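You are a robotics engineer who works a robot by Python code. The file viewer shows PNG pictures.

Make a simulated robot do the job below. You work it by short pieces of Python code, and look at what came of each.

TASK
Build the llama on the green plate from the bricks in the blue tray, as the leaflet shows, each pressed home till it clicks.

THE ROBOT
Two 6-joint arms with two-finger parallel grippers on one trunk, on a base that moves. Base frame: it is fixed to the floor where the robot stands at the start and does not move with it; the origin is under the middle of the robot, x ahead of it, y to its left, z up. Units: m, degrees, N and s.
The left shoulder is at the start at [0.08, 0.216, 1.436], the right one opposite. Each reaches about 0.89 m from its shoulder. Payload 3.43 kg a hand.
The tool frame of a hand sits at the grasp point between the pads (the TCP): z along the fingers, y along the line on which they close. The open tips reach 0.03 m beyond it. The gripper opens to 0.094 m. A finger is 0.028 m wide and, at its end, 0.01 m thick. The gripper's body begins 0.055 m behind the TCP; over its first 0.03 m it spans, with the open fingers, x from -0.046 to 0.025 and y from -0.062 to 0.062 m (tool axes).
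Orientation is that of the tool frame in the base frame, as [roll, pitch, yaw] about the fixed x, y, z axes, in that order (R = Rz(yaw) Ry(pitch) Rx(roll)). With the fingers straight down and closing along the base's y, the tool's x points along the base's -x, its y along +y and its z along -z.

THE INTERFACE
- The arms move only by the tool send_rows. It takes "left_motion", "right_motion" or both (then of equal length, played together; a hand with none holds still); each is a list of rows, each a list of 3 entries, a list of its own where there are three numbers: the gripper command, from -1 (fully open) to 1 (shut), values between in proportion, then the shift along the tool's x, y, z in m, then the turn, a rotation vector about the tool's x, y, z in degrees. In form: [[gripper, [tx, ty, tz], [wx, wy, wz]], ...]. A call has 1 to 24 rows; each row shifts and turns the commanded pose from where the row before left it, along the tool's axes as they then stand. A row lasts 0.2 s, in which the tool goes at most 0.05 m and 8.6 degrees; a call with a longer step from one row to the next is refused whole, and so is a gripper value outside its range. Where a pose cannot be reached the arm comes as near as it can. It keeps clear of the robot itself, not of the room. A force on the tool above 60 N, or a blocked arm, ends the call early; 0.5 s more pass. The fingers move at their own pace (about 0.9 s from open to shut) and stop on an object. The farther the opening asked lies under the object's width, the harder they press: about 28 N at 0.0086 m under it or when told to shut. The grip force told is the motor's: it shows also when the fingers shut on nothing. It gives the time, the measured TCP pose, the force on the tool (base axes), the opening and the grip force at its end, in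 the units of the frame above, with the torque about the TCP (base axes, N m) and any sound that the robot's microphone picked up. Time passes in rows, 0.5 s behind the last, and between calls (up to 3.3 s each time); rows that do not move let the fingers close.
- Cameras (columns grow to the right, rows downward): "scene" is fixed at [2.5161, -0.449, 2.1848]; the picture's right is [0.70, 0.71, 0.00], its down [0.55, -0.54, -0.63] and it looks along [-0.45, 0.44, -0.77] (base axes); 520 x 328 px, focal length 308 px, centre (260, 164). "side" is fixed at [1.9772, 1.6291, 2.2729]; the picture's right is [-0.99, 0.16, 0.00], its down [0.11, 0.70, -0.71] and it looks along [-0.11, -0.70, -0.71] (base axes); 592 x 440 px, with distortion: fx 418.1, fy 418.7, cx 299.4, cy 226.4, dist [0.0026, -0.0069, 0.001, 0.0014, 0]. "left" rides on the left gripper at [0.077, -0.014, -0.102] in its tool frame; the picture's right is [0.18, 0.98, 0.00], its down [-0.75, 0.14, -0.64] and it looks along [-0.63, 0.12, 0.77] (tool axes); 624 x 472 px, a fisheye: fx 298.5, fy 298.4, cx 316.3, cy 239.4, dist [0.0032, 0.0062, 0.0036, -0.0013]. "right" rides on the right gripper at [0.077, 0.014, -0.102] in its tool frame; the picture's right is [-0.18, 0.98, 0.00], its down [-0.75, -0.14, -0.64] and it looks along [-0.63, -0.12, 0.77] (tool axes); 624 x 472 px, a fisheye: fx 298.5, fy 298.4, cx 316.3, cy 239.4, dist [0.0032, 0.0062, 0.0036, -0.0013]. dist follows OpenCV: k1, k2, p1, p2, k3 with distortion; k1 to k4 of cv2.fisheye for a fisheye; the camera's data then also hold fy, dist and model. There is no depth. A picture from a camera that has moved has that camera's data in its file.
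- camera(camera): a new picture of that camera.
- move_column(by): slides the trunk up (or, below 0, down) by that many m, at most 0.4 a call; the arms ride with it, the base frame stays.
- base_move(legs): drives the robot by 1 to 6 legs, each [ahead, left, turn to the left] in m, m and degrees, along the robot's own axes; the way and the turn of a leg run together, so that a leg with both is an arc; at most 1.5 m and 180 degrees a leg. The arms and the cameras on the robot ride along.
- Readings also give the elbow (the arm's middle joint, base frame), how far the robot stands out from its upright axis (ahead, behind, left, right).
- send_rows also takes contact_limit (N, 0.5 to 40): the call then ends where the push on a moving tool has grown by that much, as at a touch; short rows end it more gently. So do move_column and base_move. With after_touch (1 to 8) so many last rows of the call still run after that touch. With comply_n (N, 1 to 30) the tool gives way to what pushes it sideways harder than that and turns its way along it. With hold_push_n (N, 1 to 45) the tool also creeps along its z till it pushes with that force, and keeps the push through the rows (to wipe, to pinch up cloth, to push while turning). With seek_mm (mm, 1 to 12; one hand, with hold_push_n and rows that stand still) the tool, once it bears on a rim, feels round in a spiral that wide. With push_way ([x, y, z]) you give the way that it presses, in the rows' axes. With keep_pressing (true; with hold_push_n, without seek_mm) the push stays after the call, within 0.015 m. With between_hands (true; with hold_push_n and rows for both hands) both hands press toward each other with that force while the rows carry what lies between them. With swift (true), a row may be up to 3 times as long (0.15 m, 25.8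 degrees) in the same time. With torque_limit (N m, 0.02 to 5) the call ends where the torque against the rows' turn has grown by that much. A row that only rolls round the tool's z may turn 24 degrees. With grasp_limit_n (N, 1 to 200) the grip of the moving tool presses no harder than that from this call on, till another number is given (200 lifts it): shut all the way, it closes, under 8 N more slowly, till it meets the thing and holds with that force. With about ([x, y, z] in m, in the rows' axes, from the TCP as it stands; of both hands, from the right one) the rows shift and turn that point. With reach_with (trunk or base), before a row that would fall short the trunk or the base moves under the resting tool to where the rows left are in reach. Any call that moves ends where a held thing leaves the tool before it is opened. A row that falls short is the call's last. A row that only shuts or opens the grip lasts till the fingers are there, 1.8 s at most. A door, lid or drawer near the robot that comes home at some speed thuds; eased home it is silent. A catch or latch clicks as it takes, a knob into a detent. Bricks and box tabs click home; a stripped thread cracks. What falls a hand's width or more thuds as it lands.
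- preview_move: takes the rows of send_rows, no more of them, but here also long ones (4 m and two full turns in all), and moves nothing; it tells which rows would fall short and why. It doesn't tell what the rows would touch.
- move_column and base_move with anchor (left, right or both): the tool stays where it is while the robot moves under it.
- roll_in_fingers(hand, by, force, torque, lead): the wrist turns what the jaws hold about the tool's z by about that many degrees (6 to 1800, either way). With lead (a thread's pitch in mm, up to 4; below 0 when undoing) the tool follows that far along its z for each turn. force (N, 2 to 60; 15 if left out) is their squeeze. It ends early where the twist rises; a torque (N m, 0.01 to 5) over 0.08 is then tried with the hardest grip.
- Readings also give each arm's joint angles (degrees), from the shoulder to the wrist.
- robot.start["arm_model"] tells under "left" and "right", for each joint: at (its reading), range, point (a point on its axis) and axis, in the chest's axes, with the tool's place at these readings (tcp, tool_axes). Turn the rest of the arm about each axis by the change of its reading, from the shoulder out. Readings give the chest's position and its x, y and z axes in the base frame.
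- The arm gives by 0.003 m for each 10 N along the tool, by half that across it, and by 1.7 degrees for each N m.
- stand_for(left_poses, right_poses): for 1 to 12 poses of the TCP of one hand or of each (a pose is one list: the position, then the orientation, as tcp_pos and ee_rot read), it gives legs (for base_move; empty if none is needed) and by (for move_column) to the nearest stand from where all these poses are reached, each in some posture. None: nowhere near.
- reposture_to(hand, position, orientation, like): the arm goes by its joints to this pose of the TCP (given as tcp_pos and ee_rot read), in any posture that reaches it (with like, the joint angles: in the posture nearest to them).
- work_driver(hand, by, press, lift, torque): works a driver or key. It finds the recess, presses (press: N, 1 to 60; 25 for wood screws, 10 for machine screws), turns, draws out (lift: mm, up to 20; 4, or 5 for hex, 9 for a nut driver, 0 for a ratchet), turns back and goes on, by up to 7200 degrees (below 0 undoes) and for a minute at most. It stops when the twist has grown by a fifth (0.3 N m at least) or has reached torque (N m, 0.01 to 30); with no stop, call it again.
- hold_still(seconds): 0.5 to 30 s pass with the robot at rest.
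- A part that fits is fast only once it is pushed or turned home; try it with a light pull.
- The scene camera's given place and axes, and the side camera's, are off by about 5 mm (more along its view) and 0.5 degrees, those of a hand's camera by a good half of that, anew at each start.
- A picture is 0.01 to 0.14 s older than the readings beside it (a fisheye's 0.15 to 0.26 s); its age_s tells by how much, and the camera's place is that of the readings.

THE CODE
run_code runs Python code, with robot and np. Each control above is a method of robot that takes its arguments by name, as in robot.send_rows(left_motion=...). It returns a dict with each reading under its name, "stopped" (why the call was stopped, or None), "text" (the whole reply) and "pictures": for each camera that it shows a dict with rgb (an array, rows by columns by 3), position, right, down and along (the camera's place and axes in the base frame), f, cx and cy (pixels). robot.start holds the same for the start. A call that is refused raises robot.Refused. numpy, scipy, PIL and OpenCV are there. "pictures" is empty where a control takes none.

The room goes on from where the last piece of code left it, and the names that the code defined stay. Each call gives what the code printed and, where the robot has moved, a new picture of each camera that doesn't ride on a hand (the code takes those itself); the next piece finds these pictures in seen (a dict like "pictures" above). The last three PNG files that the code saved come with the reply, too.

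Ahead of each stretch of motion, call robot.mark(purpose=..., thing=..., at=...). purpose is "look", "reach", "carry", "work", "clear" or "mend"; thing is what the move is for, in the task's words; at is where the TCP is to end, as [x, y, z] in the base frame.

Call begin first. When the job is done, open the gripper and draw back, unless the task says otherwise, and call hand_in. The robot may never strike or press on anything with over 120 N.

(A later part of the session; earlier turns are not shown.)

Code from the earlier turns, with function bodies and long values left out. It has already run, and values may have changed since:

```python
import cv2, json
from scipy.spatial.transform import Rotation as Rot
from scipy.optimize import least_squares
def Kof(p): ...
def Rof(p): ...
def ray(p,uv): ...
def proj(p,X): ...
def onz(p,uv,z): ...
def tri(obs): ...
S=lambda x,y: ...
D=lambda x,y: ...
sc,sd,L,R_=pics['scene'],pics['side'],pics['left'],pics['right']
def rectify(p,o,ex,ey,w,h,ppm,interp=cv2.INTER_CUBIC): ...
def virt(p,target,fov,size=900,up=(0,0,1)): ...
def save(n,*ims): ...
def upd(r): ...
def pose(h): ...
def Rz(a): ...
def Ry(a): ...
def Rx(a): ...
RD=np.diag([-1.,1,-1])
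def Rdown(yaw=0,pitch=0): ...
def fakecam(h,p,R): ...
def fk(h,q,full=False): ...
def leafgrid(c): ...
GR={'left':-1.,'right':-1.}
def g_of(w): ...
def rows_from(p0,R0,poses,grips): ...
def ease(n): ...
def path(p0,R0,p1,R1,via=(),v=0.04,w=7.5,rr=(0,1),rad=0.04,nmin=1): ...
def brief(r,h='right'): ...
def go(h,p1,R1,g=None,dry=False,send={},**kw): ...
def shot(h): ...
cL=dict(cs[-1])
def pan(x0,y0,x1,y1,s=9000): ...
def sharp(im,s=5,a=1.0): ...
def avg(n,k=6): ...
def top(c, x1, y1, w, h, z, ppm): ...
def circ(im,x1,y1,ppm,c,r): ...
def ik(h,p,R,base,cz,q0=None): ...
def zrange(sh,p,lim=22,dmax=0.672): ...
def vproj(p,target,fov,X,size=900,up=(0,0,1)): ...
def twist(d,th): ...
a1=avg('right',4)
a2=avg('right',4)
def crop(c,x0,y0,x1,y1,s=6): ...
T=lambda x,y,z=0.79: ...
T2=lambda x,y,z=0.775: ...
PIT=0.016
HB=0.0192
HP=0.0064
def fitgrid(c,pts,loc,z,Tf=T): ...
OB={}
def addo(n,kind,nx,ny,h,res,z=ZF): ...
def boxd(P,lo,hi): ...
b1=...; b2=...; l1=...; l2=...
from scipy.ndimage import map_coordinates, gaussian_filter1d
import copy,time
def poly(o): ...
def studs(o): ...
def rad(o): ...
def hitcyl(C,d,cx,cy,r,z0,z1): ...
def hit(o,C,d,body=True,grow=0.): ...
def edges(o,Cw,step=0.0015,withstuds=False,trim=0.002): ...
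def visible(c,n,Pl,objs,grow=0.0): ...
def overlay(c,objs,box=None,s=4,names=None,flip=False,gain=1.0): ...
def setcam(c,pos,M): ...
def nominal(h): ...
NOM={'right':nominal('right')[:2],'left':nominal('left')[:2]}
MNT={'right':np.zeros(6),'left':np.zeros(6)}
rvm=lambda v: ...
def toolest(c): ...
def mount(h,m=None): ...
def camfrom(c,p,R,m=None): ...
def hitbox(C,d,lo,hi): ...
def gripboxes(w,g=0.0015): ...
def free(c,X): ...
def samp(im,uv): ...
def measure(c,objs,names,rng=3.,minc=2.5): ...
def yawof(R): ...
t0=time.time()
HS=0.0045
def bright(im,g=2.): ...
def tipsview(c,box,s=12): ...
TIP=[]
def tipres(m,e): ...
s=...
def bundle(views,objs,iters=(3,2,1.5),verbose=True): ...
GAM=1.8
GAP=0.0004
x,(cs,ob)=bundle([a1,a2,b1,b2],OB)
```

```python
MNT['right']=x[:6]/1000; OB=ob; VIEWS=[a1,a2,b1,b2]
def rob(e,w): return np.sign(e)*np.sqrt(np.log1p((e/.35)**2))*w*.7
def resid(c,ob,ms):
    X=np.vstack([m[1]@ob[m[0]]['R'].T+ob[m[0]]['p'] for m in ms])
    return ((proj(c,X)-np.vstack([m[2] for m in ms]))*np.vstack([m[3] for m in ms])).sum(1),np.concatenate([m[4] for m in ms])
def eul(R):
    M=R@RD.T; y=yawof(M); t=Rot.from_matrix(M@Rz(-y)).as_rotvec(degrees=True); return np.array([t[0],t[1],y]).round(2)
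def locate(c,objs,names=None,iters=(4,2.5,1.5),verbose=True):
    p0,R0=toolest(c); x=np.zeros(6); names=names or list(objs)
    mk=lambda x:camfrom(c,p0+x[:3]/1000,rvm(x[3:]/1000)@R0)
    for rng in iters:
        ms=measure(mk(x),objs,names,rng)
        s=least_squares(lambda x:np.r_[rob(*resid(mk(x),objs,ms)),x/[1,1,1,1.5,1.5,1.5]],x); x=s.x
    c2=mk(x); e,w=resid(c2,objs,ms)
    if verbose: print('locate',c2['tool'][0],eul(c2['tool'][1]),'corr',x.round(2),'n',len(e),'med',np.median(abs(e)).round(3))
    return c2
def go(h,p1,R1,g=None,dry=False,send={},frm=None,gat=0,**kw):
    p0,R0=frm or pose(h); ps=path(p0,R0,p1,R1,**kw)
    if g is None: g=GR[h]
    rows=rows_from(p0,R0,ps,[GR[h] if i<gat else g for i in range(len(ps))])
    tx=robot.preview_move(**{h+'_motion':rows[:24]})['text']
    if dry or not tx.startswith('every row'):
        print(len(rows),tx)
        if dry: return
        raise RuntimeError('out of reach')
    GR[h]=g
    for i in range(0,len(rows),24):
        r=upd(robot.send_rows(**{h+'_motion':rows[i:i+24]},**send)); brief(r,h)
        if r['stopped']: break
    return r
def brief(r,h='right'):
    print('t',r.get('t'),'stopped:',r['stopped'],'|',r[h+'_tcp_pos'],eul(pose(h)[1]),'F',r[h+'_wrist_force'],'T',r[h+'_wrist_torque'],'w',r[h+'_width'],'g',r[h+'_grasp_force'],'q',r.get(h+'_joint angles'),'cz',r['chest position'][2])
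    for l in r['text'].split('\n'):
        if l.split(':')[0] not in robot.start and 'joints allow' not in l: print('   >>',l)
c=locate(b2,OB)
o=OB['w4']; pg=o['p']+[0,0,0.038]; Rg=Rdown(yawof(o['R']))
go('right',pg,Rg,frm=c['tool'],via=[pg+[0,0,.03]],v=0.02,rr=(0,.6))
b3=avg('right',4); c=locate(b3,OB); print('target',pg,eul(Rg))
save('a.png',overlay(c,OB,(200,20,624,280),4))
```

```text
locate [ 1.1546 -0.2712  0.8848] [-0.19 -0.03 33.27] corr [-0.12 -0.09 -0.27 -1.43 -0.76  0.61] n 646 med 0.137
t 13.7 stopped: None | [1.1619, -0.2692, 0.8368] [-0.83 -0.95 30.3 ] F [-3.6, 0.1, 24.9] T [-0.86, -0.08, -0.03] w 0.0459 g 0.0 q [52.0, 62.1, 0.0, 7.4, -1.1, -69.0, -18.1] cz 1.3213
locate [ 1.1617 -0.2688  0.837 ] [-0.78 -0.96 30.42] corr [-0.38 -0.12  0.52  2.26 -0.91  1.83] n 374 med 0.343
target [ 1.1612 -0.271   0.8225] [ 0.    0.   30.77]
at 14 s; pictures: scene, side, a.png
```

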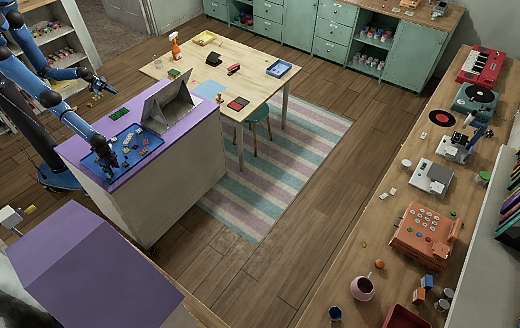

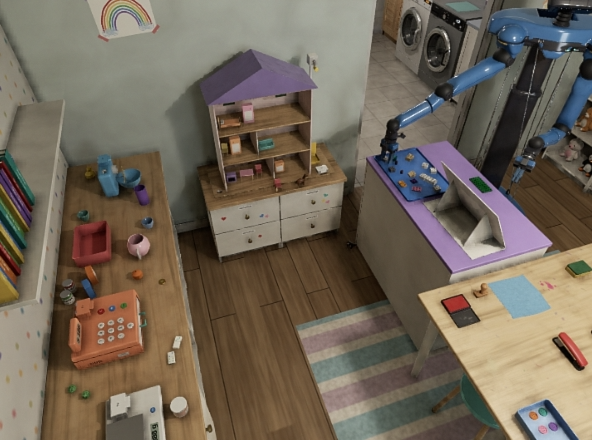

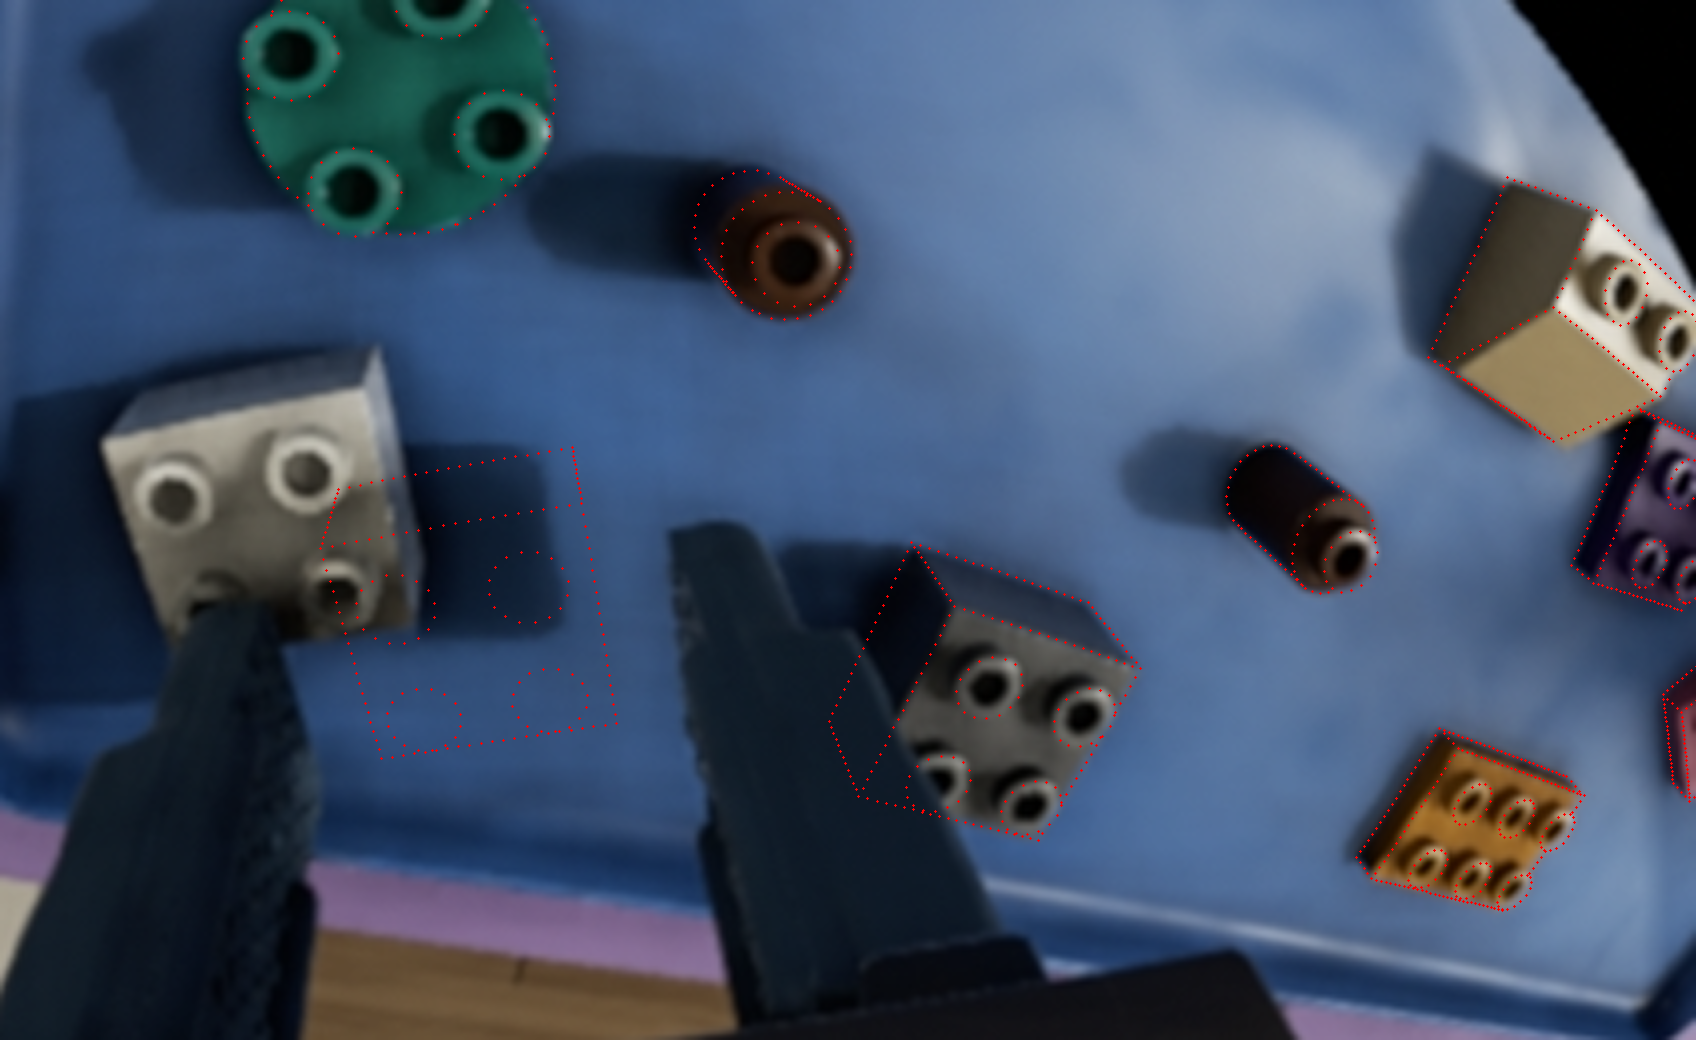

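```python
def fitobj(c,objs,n,iters=(4,2.5,1.5),dz=False):
    o0=dict(objs[n]); x=np.zeros(4)
    def mk(x):
        ob=dict(objs); o=dict(o0); o['p']=o0['p']+np.array([x[0],x[1],x[3]])/1000; o['R']=Rz(x[2])@o0['R']; ob[n]=o; return ob
    for rng in iters:
        ms=measure(c,mk(x),[n],rng)
        x=least_squares(lambda x:np.r_[rob(*resid(c,mk(x),ms)),x/[20,20,20,3 if dz else .01]],x).x
    e,w=resid(c,mk(x),ms); o=mk(x)[n]; print('fit',n,o['p'],round(yawof(o['R']),2),'moved',x.round(2),'n',len(e),'med',np.median(abs(e)).round(3))
    o['med']=np.median(abs(e)); o['cnt']=len(e); return o
c=locate(b3,OB,[n for n in OB if n!='w4'])
X=onz(c,np.array([(174,497),(308,470),(338,592)])/4+[200,20]-.4,0.8082);print(X)
OB['w4']['p'][:2]=(X[0,:2]+X[2,:2])/2; OB['w4']['R']=Rz(np.degrees(np.arctan2(*(X[2]-X[1])[1::-1])))
OB['w4']=fitobj(c,OB,'w4')
o=OB['w4']; p0=c['tool'][0]
robot.mark(purpose='mend',thing='white 2x2 brick (first leg)',at=(o['p']+[0,0,.038]).tolist())
go('right',np.r_[o['p'][:2],pg[2]+.036],Rdown(yawof(o['R'])),frm=(pg,Rg),via=[pg+[0,0,.036]],v=0.02,rad=0.014,rr=(.5,1))
b4=avg('right',4); c=locate(b4,OB,[n for n in OB if n!='w4']); OB['w4']=fitobj(c,OB,'w4')
save('a.png',overlay(c,OB,(200,20,624,280),4))
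```

```text
locate [ 1.1617 -0.2688  0.837 ] [-0.78 -0.97 30.42] corr [-0.38 -0.12  0.53  2.22 -0.93  1.82] n 360 med 0.335
[[ 1.1525 -0.3108  0.8082]
 [ 1.1446 -0.2968  0.8082]
 [ 1.1584 -0.2891  0.8082]]
fit w4 [ 1.1562 -0.3     0.7845] 29.05 moved [ 0.69 -0.03  0.19  0.  ] n 113 med 0.192
t 15.2 stopped: None | [1.1558, -0.3006, 0.8574] [ 0.25  0.37 28.8 ] F [-0.9, 0.5, -0.1] T [0.0, -0.03, -0.02] w 0.0461 g 0.1 q [55.1, 47.6, 0.0, 41.7, 0.3, -89.5, -20.2] cz 1.3203
locate [ 1.1556 -0.2994  0.857 ] [ 0.17  0.25 28.97] corr [ 0.79  0.63  0.15 -0.03 -0.63  1.86] n 385 med 0.241
fit w4 [ 1.155  -0.3007  0.7845] 29.26 moved [-1.11 -0.69  0.21 -0.  ] n 118 med 0.176
at 15 s; pictures: scene, side, a.png
```

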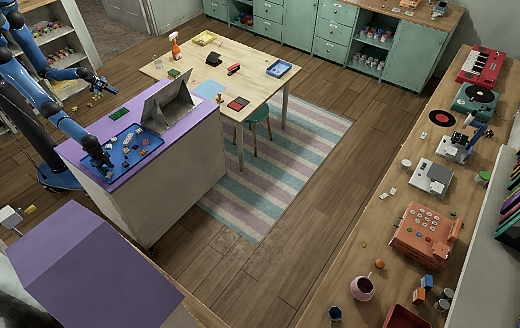

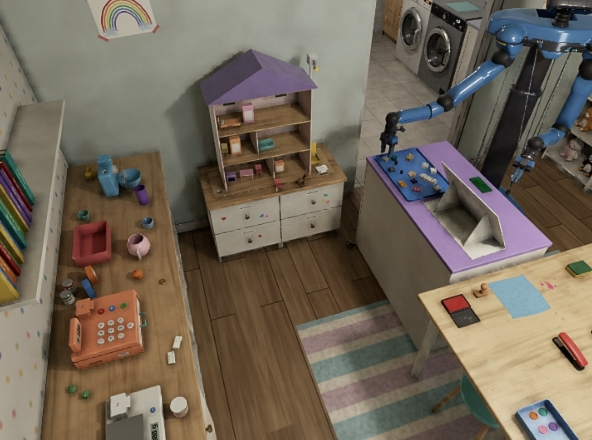

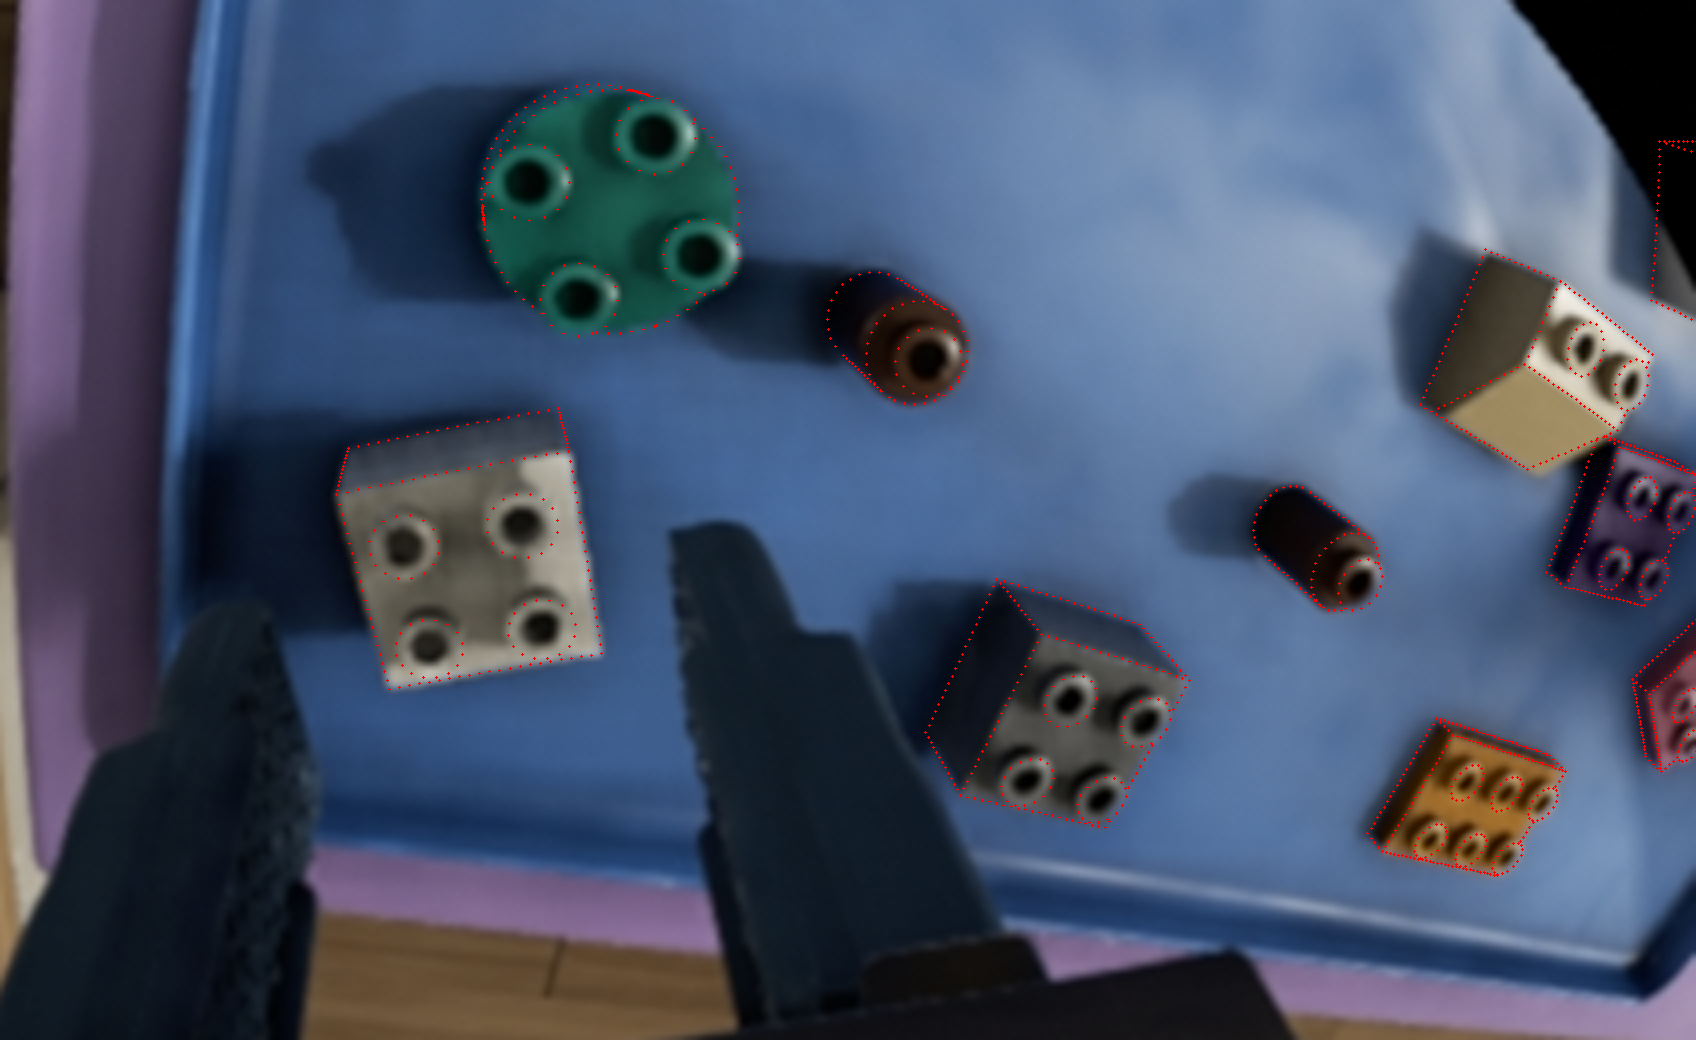

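```python
o=OB['w4']; pg=o['p']+[0,0,0.038]; Rg=Rdown(yawof(o['R']))
robot.mark(purpose='reach',thing='white 2x2 brick (first leg)',at=pg.tolist())
r=go('right',pg,Rg,frm=c['tool'],v=0.01,send=dict(contact_limit=6))
b5=avg('right',4); c=locate(b5,OB,[n for n in OB if n!='w4']); o=fitobj(c,OB,'w4')
p,R=c['tool']; rel=R.T@(o['p']-p); print('in tool',rel)
def grip(g,n=1,**kw):
    GR['right']=g; r=upd(robot.send_rows(right_motion=[[g,[0,0,0],[0,0,0]]]*n,**kw)); brief(r); return r
ims=[overlay(c,{**OB,'w4':o},(220,100,440,280),4)]
if not r['stopped'] and o['med']<.3 and abs(rel[:2]).max()<.003:
    OB['w4']=o; grip(1.0); b6=avg('right',4); ims.append(crop(b6,220,100,440,280,4))
save('a.png',*ims)
```

```text
t 17.2 stopped: None | [1.1571, -0.3014, 0.8236] [-0.04 -0.14 28.9 ] F [-0.9, 0.2, 0.0] T [0.0, 0.0, 0.02] w 0.0461 g 0.1 q [55.1, 49.9, 0.0, 31.1, -0.1, -81.0, -20.2] cz 1.3202
locate [ 1.1559 -0.3014  0.8251] [ 0.   -0.09 28.95] corr [-0.67 -0.66  1.31  1.64  0.16  0.91] n 313 med 0.318
fit w4 [ 1.1554 -0.3007  0.7845] 29.48 moved [0.38 0.01 0.22 0.  ] n 110 med 0.279
in tool [0.0001 0.0009 0.0405]
t 18.3 stopped: None | [1.1569, -0.3016, 0.8238] [-0.13 -0.18 28.9 ] F [-0.1, -0.5, -0.2] T [-0.02, -0.01, 0.0] w 0.0304 g 27.4 q [55.1, 49.9, 0.0, 31.3, -0.2, -81.1, -20.2] cz 1.3202
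   >> left_mean force: [0.23, 0.04, 0.13]
   >> right_mean force: [-0.19, 0.08, 0.04]
at 18 s; pictures: scene, side, a.png
```

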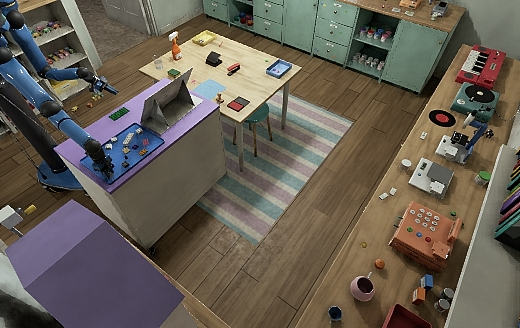

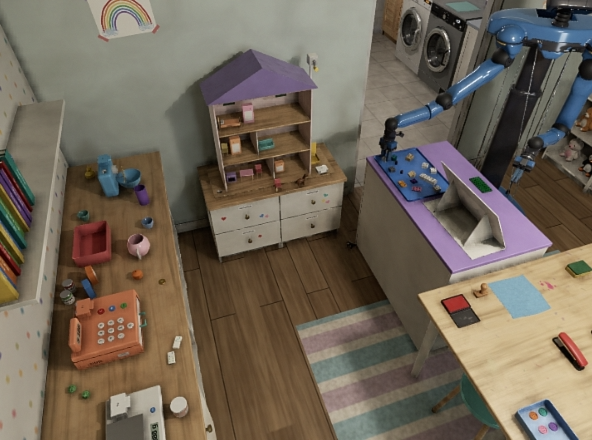

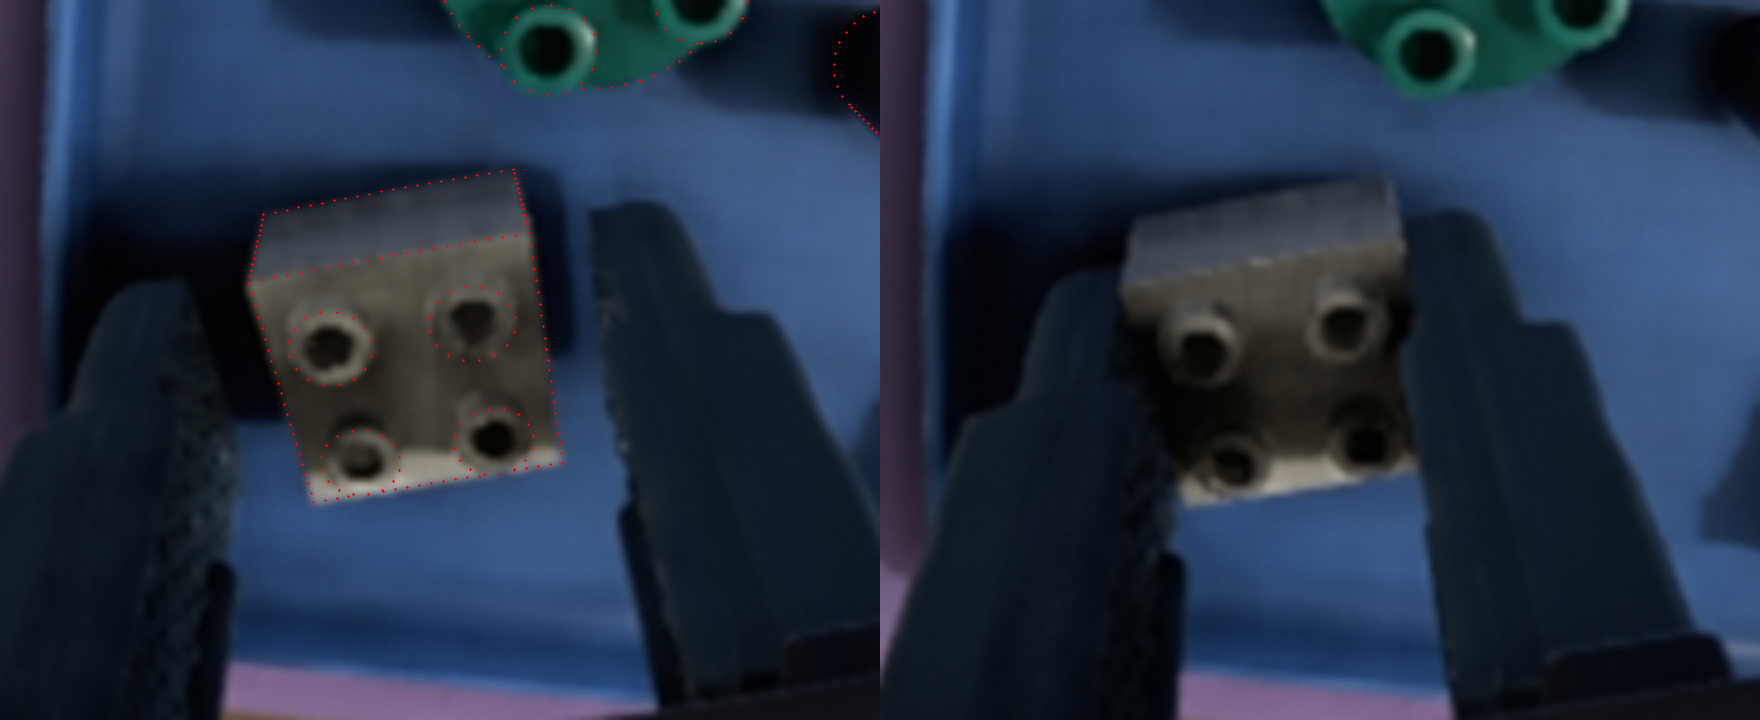

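```python
allN=list(OB); no4=[n for n in allN if n!='w4']
for v_ in(a1,a2,b1,b2,b3): v_['use']=no4
for v_ in(b4,b5): v_['use']=allN
VIEWS=[a1,a2,b1,b2,b3,b4,b5]
x,(cs,ob)=bundle(VIEWS,OB,iters=(2.5,1.5))
for n,o in ob.items(): print(n,o['p'],round(yawof(o['R']),2),(o['p']-OB[n]['p'])*1000)
for i in(3,4,5,6):
    ms=measure(cs[i],ob,VIEWS[i]['use'],1.5)
    print(i,{n:np.median(abs(resid(cs[i],ob,[m for m in ms if m[0]==n])[0])).round(2).item() for n in set(m[0] for m in ms)})
p,R=cs[6]['tool'];print(R.T@(ob['w4']['p']-p))
save('a.png',overlay(cs[6],ob,(220,40,624,290),4,gain=1.4))
```

```text
mountR [-4.9207 -3.0376  4.4632  0.9128 -1.5486  3.7105] [0.5955 0.2221 1.0676 0.918  1.341  1.3686]
mountL [ 0.  0. -0. -0.  0.  0.]
tip(3),scale,grow,hs,botp,botb,zf,zp [-0.2969  1.0129 -0.1485  1.7502 -0.058   0.1228 -0.1249  0.3809 -1.0702 -1.0334] [0.1684 0.2981 0.4907 1.6921 0.0319 0.0786 0.2583 0.2772 1.1829 1.3154]
0 742 0.175 [ 0.7437  0.3669 -0.2554  0.1503 -1.0515  0.03  ]
1 1030 0.123 [-0.4929  0.1558  0.744  -0.1427  0.1882  0.7848]
2 678 0.122 [-0.1443 -0.5193 -0.4562 -0.7178  0.9757 -1.9921]
3 536 0.144 [-0.06   -0.1042 -0.6269 -2.24   -0.4724 -0.3409]
4 366 0.235 [-0.3123 -0.0679  0.2     1.5982 -0.8208  1.0211]
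5 507 0.181 [ 0.8564  0.6714 -0.1267 -1.2283 -0.5285  1.1275]
6 422 0.238 [-0.5948 -0.5071  0.5516  1.9246  1.0173  0.2254]
w2 [ 0.9198 -0.1475  0.7835] -10.98 [ 0.2947  0.3575 -1.0702]
w3 [ 0.948  -0.2004  0.7835] -36.18 [ 0.2714  0.3479 -1.0702]
w1 [0.9605 0.0058 0.7835] 7.12 [ 0.4135  0.5561 -1.0702]
w4 [ 1.1555 -0.3006  0.7835] 29.32 [ 0.0511  0.1229 -1.0702]
grey [ 1.1482 -0.1984  0.7835] 6.0 [ 0.4198  0.018  -1.0702]
body [ 0.9763 -0.0805  0.7835] -53.57 [ 0.3865  0.4153 -1.0702]
slope [ 1.0502 -0.1394  0.7835] -172.58 [ 0.4174  0.4666 -1.0702]
head [ 1.0088 -0.2917  0.7835] 39.44 [ 0.2206  0.3277 -1.0702]
pink [ 1.0662 -0.0157  0.7835] -23.06 [ 0.5213  0.4461 -1.0702]
purple [ 1.0572 -0.0837  0.7835] 17.23 [ 0.4633  0.3922 -1.0702]
orange [ 1.1292 -0.0713  0.7835] -80.29 [ 0.502   0.2689 -1.0702]
e1 [ 1.1007 -0.1672  0.7835] -0.37 [ 0.209   0.184  -1.0702]
e2 [ 1.1034 -0.2558  0.7835] -0.35 [ 0.066   0.2061 -1.0702]
teal [ 1.1018 -0.3004  0.7835] 41.37 [ 0.3281  0.1447 -1.0702]
plate [ 0.6999 -0.      0.7804] -80.94 [ 0.0501  0.6243 -1.0334]
3 {'purple': 0.13, 'pink': 0.13, 'slope': 0.17, 'e1': 0.59, 'orange': 0.08, 'teal': 0.22, 'grey': 0.11, 'body': 0.09, 'e2': 0.49}
4 {'purple': 0.17, 'pink': 0.38, 'slope': 0.33, 'e1': 0.58, 'orange': 0.23, 'teal': 0.22, 'grey': 0.25, 'e2': 0.84}
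5 {'purple': 0.13, 'pink': 0.08, 'slope': 0.18, 'e1': 0.41, 'orange': 0.1, 'teal': 0.33, 'grey': 0.22, 'body': 0.5, 'e2': 0.57, 'w4': 0.18}
6 {'purple': 0.36, 'slope': 0.15, 'e1': 0.42, 'orange': 0.15, 'teal': 0.26, 'grey': 0.3, 'e2': 0.48, 'w4': 0.28}
[0.0001 0.0009 0.0408]
at 18 s; pictures: a.png
```

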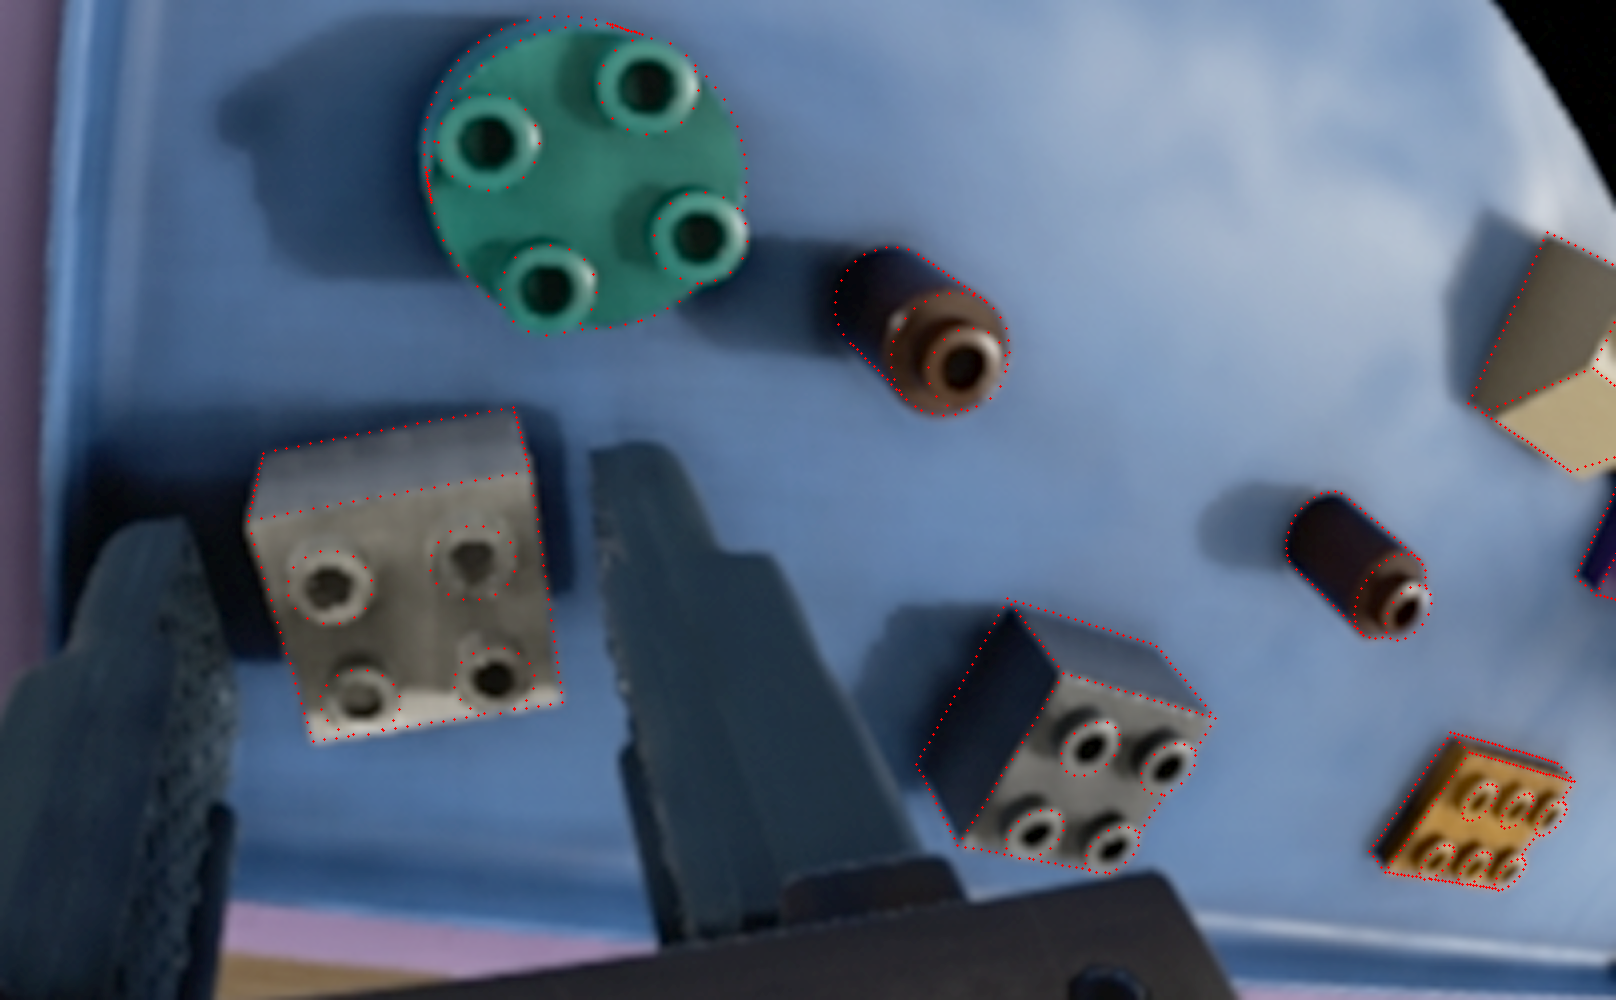

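```python
MNT['right']=x[:6]/1000; OB=ob
p,R=cs[6]['tool']
HELD=dict(n='w4',p=np.array([0,0,0.0408]),R=np.diag([1.,-1,-1]))
TRAY={n:o for n,o in OB.items() if n not in('plate','w4')}
MOD={'plate':OB['plate']}
# places in the plate frame: x toward the head, z of the underside above the plate's top
PLAN={'w4':(-.032,0,0),'w1':(.032,0,0),'body':(0,0,HB),'pink':(-.008,0,2*HB),'slope':(-.048,0,2*HB),'teal':(-.016,0,2*HB+HP),'w3':(.032,0,2*HB),
      'purple':(.032,0,3*HB),'w2':(.032,0,3*HB+HP),'head':(.040,0,4*HB+HP),'e1':(.024,.008,5*HB+HP),'e2':(.024,-.008,5*HB+HP)}
def goal(n,pl=None):
    pl=pl or MOD['plate']; return pl['p']+pl['R']@(np.array(PLAN[n])+[0,0,pl['h']]),pl['R']
def toolfor(n,up=0.):
    q,Q=goal(n); R=Q@HELD['R'].T; return q-R@HELD['p']+[0,0,up],R
pt_,Rt=toolfor('w4',HS+0.009); print(pt_,eul(Rt))
robot.mark(purpose='carry',thing='white 2x2 brick (first leg)',at=toolfor('w4')[0].tolist())
r=go('right',pt_,Rt,frm=(p,R),via=[np.r_[p[:2],0.875],np.r_[pt_[:2],0.865]],rr=(.08,.92),rad=.03)
d1=avg('right',4);dl=avg('left',4)
c=locate(d1,MOD); cl=locate(dl,MOD)
def heldobj(c):
    p,R=c['tool']; o=dict(OB[HELD['n']]); o['p']=p+R@HELD['p']; o['R']=R@HELD['R']; return o
sc_={**MOD,'w4':heldobj(c)}
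save('a.png',overlay(c,sc_,(200,0,440,260),4,gain=1.4),overlay(cl,sc_,(30,30,260,230),4,flip=True,gain=1.4))
```

```text
[0.6948 0.0316 0.8411] [ 0.    0.   99.06]
t 22.4 stopped: None | [0.6944, 0.0317, 0.8376] [ 0.23 -0.17 99.  ] F [0.6, -1.0, -0.1] T [-0.02, -0.04, 0.0] w 0.0304 g 28.2 q [-7.9, 15.7, 0.0, 92.1, 0.0, -107.5, -27.3] cz 1.3203
locate [0.6937 0.0325 0.8387] [ 0.18 -0.2  99.18] corr [-0.8   0.85  0.97 -0.51  0.    2.92] n 143 med 0.163
locate [0.5553 0.061  0.8636] [ 32.44 -36.94  41.05] corr [-0.89 -1.45 -1.87 -0.15  0.15 -0.41] n 142 med 0.232
at 22 s; pictures: scene, side, a.png
```

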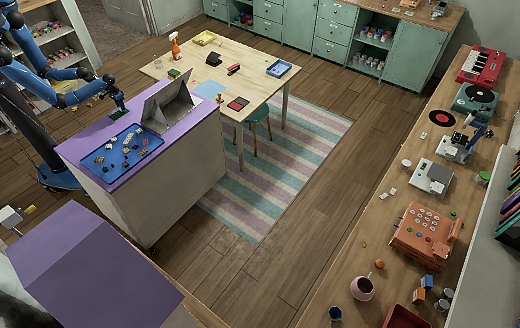

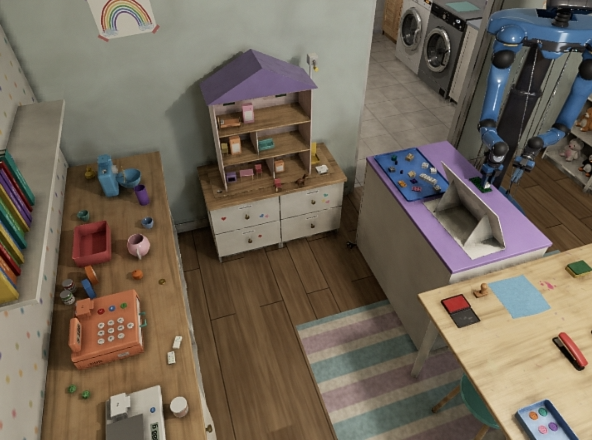

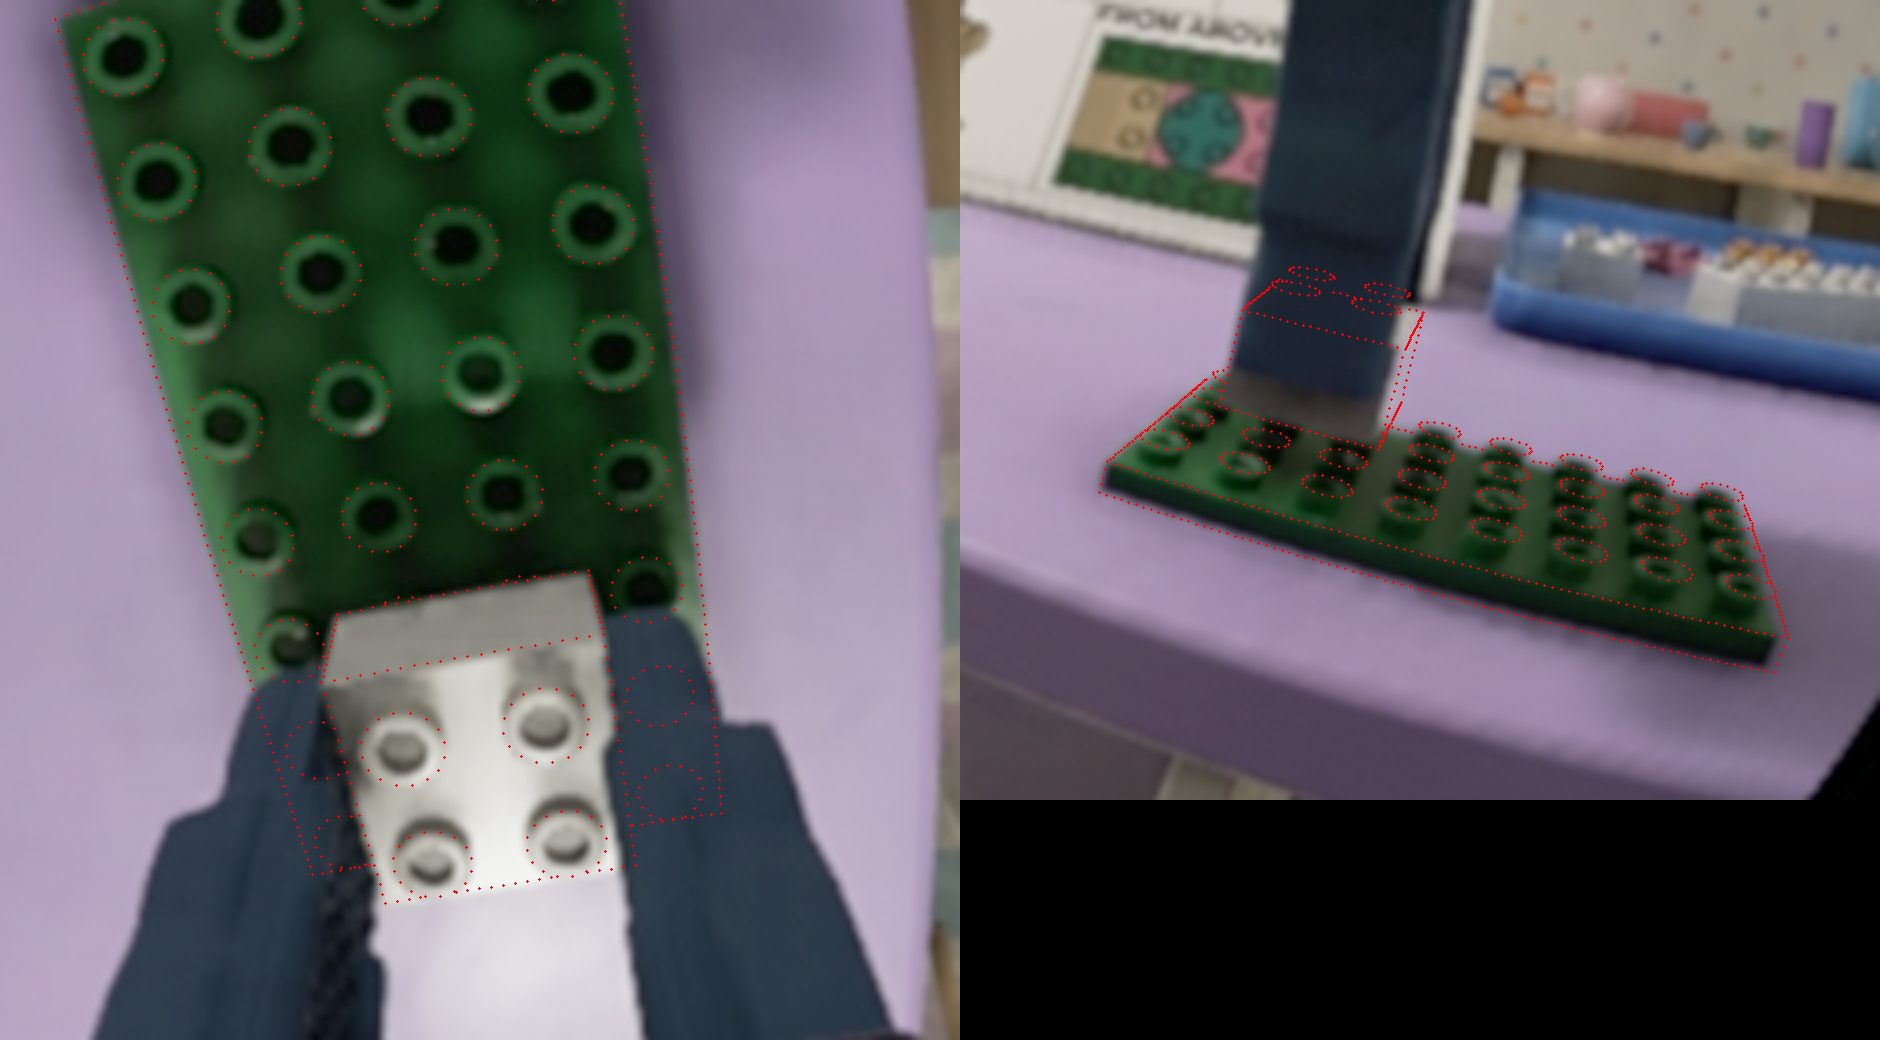

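```python
STAT={**TRAY,**MOD}
LV=[L,cL,l1,l2]; T0=[toolest(v_) for v_ in LV]; xl=np.zeros(6+24)
mkl=lambda x:[camfrom(v_,T0[i][0]+x[6+6*i:9+6*i]/1000,rvm(x[9+6*i:12+6*i]/1000)@T0[i][1],x[:6]/1000) for i,v_ in enumerate(LV)]
use=['plate','w1','w2','w3','body','head']
for rng_ in(5,4,3,2,1.5):
    M=[measure(v_,STAT,use,rng_) for v_ in mkl(xl)]
    s=least_squares(lambda x:np.concatenate([rob(*resid(v_,STAT,m)) for v_,m in zip(mkl(x),M)]+[x[:6]/[3,3,3,5,5,5],x[6:]/np.tile([.6,.6,.6,1.5,1.5,1.5],4)]),xl); xl=s.x
print(xl.reshape(-1,6),[np.median(abs(resid(v_,STAT,m)[0])) for v_,m in zip(mkl(xl),M)])
MNT['left']=xl[:6]/1000
def align(cr,cl=None,iters=(4,2.5,1.5),hp=(1.5,.4,.7,3,15,4),show=True,held=True,lbox=None):
    n=HELD['n']; pr,Rr=toolest(cr); x=np.zeros(21)
    if cl is not None: pl_,Rl=toolest(cl)
    def mk(x):
        x=x/1000; p,R=pr+x[:3],rvm(x[3:6])@Rr; cs=[camfrom(cr,p,R)]
        if cl is not None:
            cs.append(camfrom(cl,pl_+x[6:9],rvm(x[9:12])@Rl)); cs[1]['others']=[((p,R),cr['w'])]
        Q=rvm([0,0,x[20]]); c0=MOD['plate']['p']; ob={}
        for k,o in MOD.items():
            o=dict(o); o['p']=c0+Q@(o['p']-c0)+[x[18],x[19],0]; o['R']=Q@o['R']; ob[k]=o
        H=dict(n=n,p=HELD['p']+x[12:15],R=rvm(x[15:18])@HELD['R'])
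        if held: o=dict(OB[n]); o['p']=p+R@H['p']; o['R']=R@H['R']; ob[n]=o
        return cs,ob,H
    sig=np.r_[.7,.7,.7,1.5,1.5,1.5,1,1,1,2,2,2,hp,3,3,20]
    for rng in iters:
        cs,ob,H=mk(x); M=[measure(c,ob,list(ob),rng,minc=1.5) for c in cs]
        def f(x):
            cs,ob,H=mk(x); return np.concatenate([rob(*resid(c,ob,m)) for c,m in zip(cs,M) if m]+[x/sig])
        s=least_squares(f,x); x=s.x
    cs,ob,H=mk(x)
    print('tool',x[:6].round(2),'left',x[6:12].round(2),'\nheld',x[12:18].round(2),'plate',x[18:].round(2))
    for c,m in zip(cs,M): print({k:(len(e),np.median(abs(e)).round(2).item()) for k in ob if any(q[0]==k and len(q[1]) for q in m) for e in[resid(c,ob,[q for q in m if q[0]==k])[0]]})
    if held:
        q,Q=goal(n,ob['plate']); print('offset in plate frame mm',(Q.T@(ob[n]['p']-q)*1000).round(2),'rot deg',Rot.from_matrix(Q.T@ob[n]['R']).as_rotvec(degrees=True).round(2))
    if show:
        ims=[overlay(cs[0],ob,(210,0,430,260),4,gain=1.4)]
        if cl is not None: ims.append(overlay(cs[1],ob,lbox or (20,0,270,260),4,flip=True,gain=1.4))
        save('a.png',*ims)
    return cs,ob,H
_=align(d1,None,show=False)
cs,ob,H=align(d1,dl)
```

```text
[[ 2.871  -0.3294 -2.2389 -1.8537  1.4381  0.4925]
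 [ 0.1732 -0.0634  0.1488 -0.3014 -0.3059  0.3396]
 [-0.8753 -0.2974 -1.0214  1.3228  2.3218 -1.8882]
 [ 0.1892  0.3576  0.0452  0.6796 -0.108   0.7056]
 [ 0.1488  0.2857  0.7835 -0.3252 -1.9397  1.165 ]] [np.float64(0.20699389667356208), np.float64(0.2534250916304164), np.float64(0.18651781210234647), np.float64(0.1673026418406904)]
tool [-0.04  0.04  0.7  -0.3  -0.15  0.03] left [ 0.  0. -0. -0. -0.  0.] 
held [-0.64 -0.21  0.08  0.06  0.38 -0.92] plate [ 0.67 -0.75 -6.96]
{'plate': (137, 0.06), 'w4': (61, 0.11)}
offset in plate frame mm [-1.78 -0.75 10.77] rot deg [0.24 0.13 0.4 ]
tool [-0.05  0.36  0.71 -0.24 -0.14  0.09] left [ 0.03 -0.7   0.28  0.18 -0.27 -0.49] 
held [-0.64 -0.21  0.07  0.06  0.44 -0.92] plate [ 0.65 -0.41 -6.86]
{'plate': (137, 0.06), 'w4': (61, 0.11)}
{'plate': (170, 0.12), 'w4': (16, 0.87)}
offset in plate frame mm [-1.75 -0.75 10.8 ] rot deg [0.24 0.13 0.4 ]
at 22 s; pictures: a.png
```

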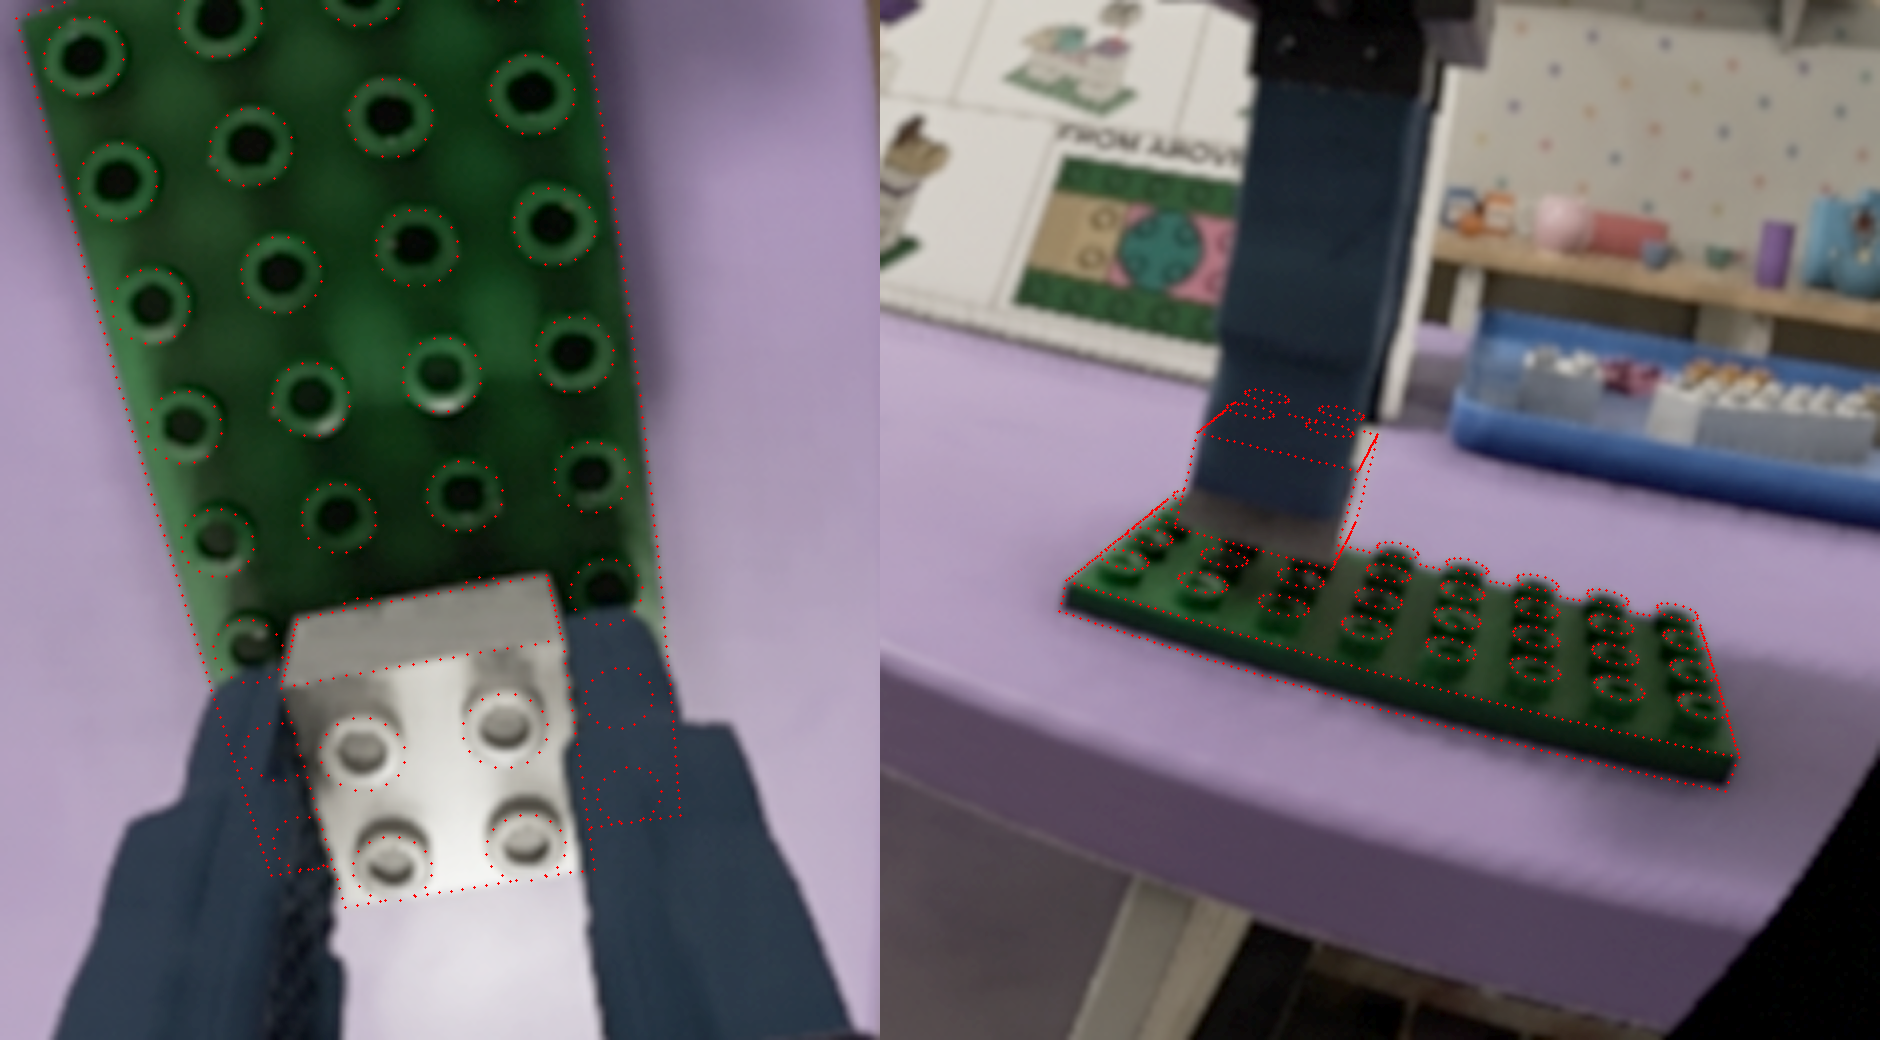

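```python
def settle(cs,ob,H,up1=None,lim=6,depth=-0.002,bias=(0,0),step=0.002):
    global HELD,MOD
    n=H['n']; HELD=H; MOD={k:ob[k] for k in MOD}
    p,R=cs[0]['tool']; pe,Re=toolfor(n); pe=pe+MOD['plate']['R']@[bias[0],bias[1],0]; h0=p[2]-pe[2]
    up1=up1 or max(h0-0.003,HS+0.002)
    hs=[up1]+list(np.linspace(up1,depth,int(np.ceil((up1-depth)/step))+1)[1:])
    rows=rows_from(p,R,[(pe+[0,0,h],Re) for h in hs],[GR['right']]*len(hs))
    r=upd(robot.send_rows(right_motion=rows,contact_limit=lim)); brief(r); print('above seat mm',round((r['right_tcp_pos'][2]-pe[2])*1000,1)); return r
r=settle(cs,ob,H)
d2=avg('right',4);dl=avg('left',4)
cs,ob,H=align(d2,dl)
```

```text
t 24.2 stopped: stopped in row 6 (right hand): the force on the tool changed by as much as was asked; the commanded pose now lies on the row's line, as far along as the tool got | [0.6946, 0.0317, 0.8306] [-0.23  0.17 99.  ] F [0.9, 0.0, 0.3] T [-0.01, -0.03, -0.07] w 0.0304 g 28.1 q [-7.8, 15.5, 0.0, 91.0, 0.2, -106.7, -27.4] cz 1.3202
   >> stopped in row 6 (right hand): the force on the tool changed by as much as was asked; the commanded pose now lies on the row's line, as far along as the tool got
above seat mm 2.9
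tool [-0.12  0.12  1.29 -0.19 -0.14 -0.02] left [ 0.23 -0.35  0.22  0.2  -0.43 -0.15] 
held [-0.07 -0.01  0.11  0.06 -1.09 -0.67] plate [0.16 0.93 0.49]
{'plate': (137, 0.09), 'w4': (61, 0.13)}
{'plate': (154, 0.13), 'w4': (13, 0.49)}
offset in plate frame mm [ 0.12 -1.1   3.47] rot deg [-0.15 -0.15  0.38]
at 24 s; pictures: scene, side, a.png
```

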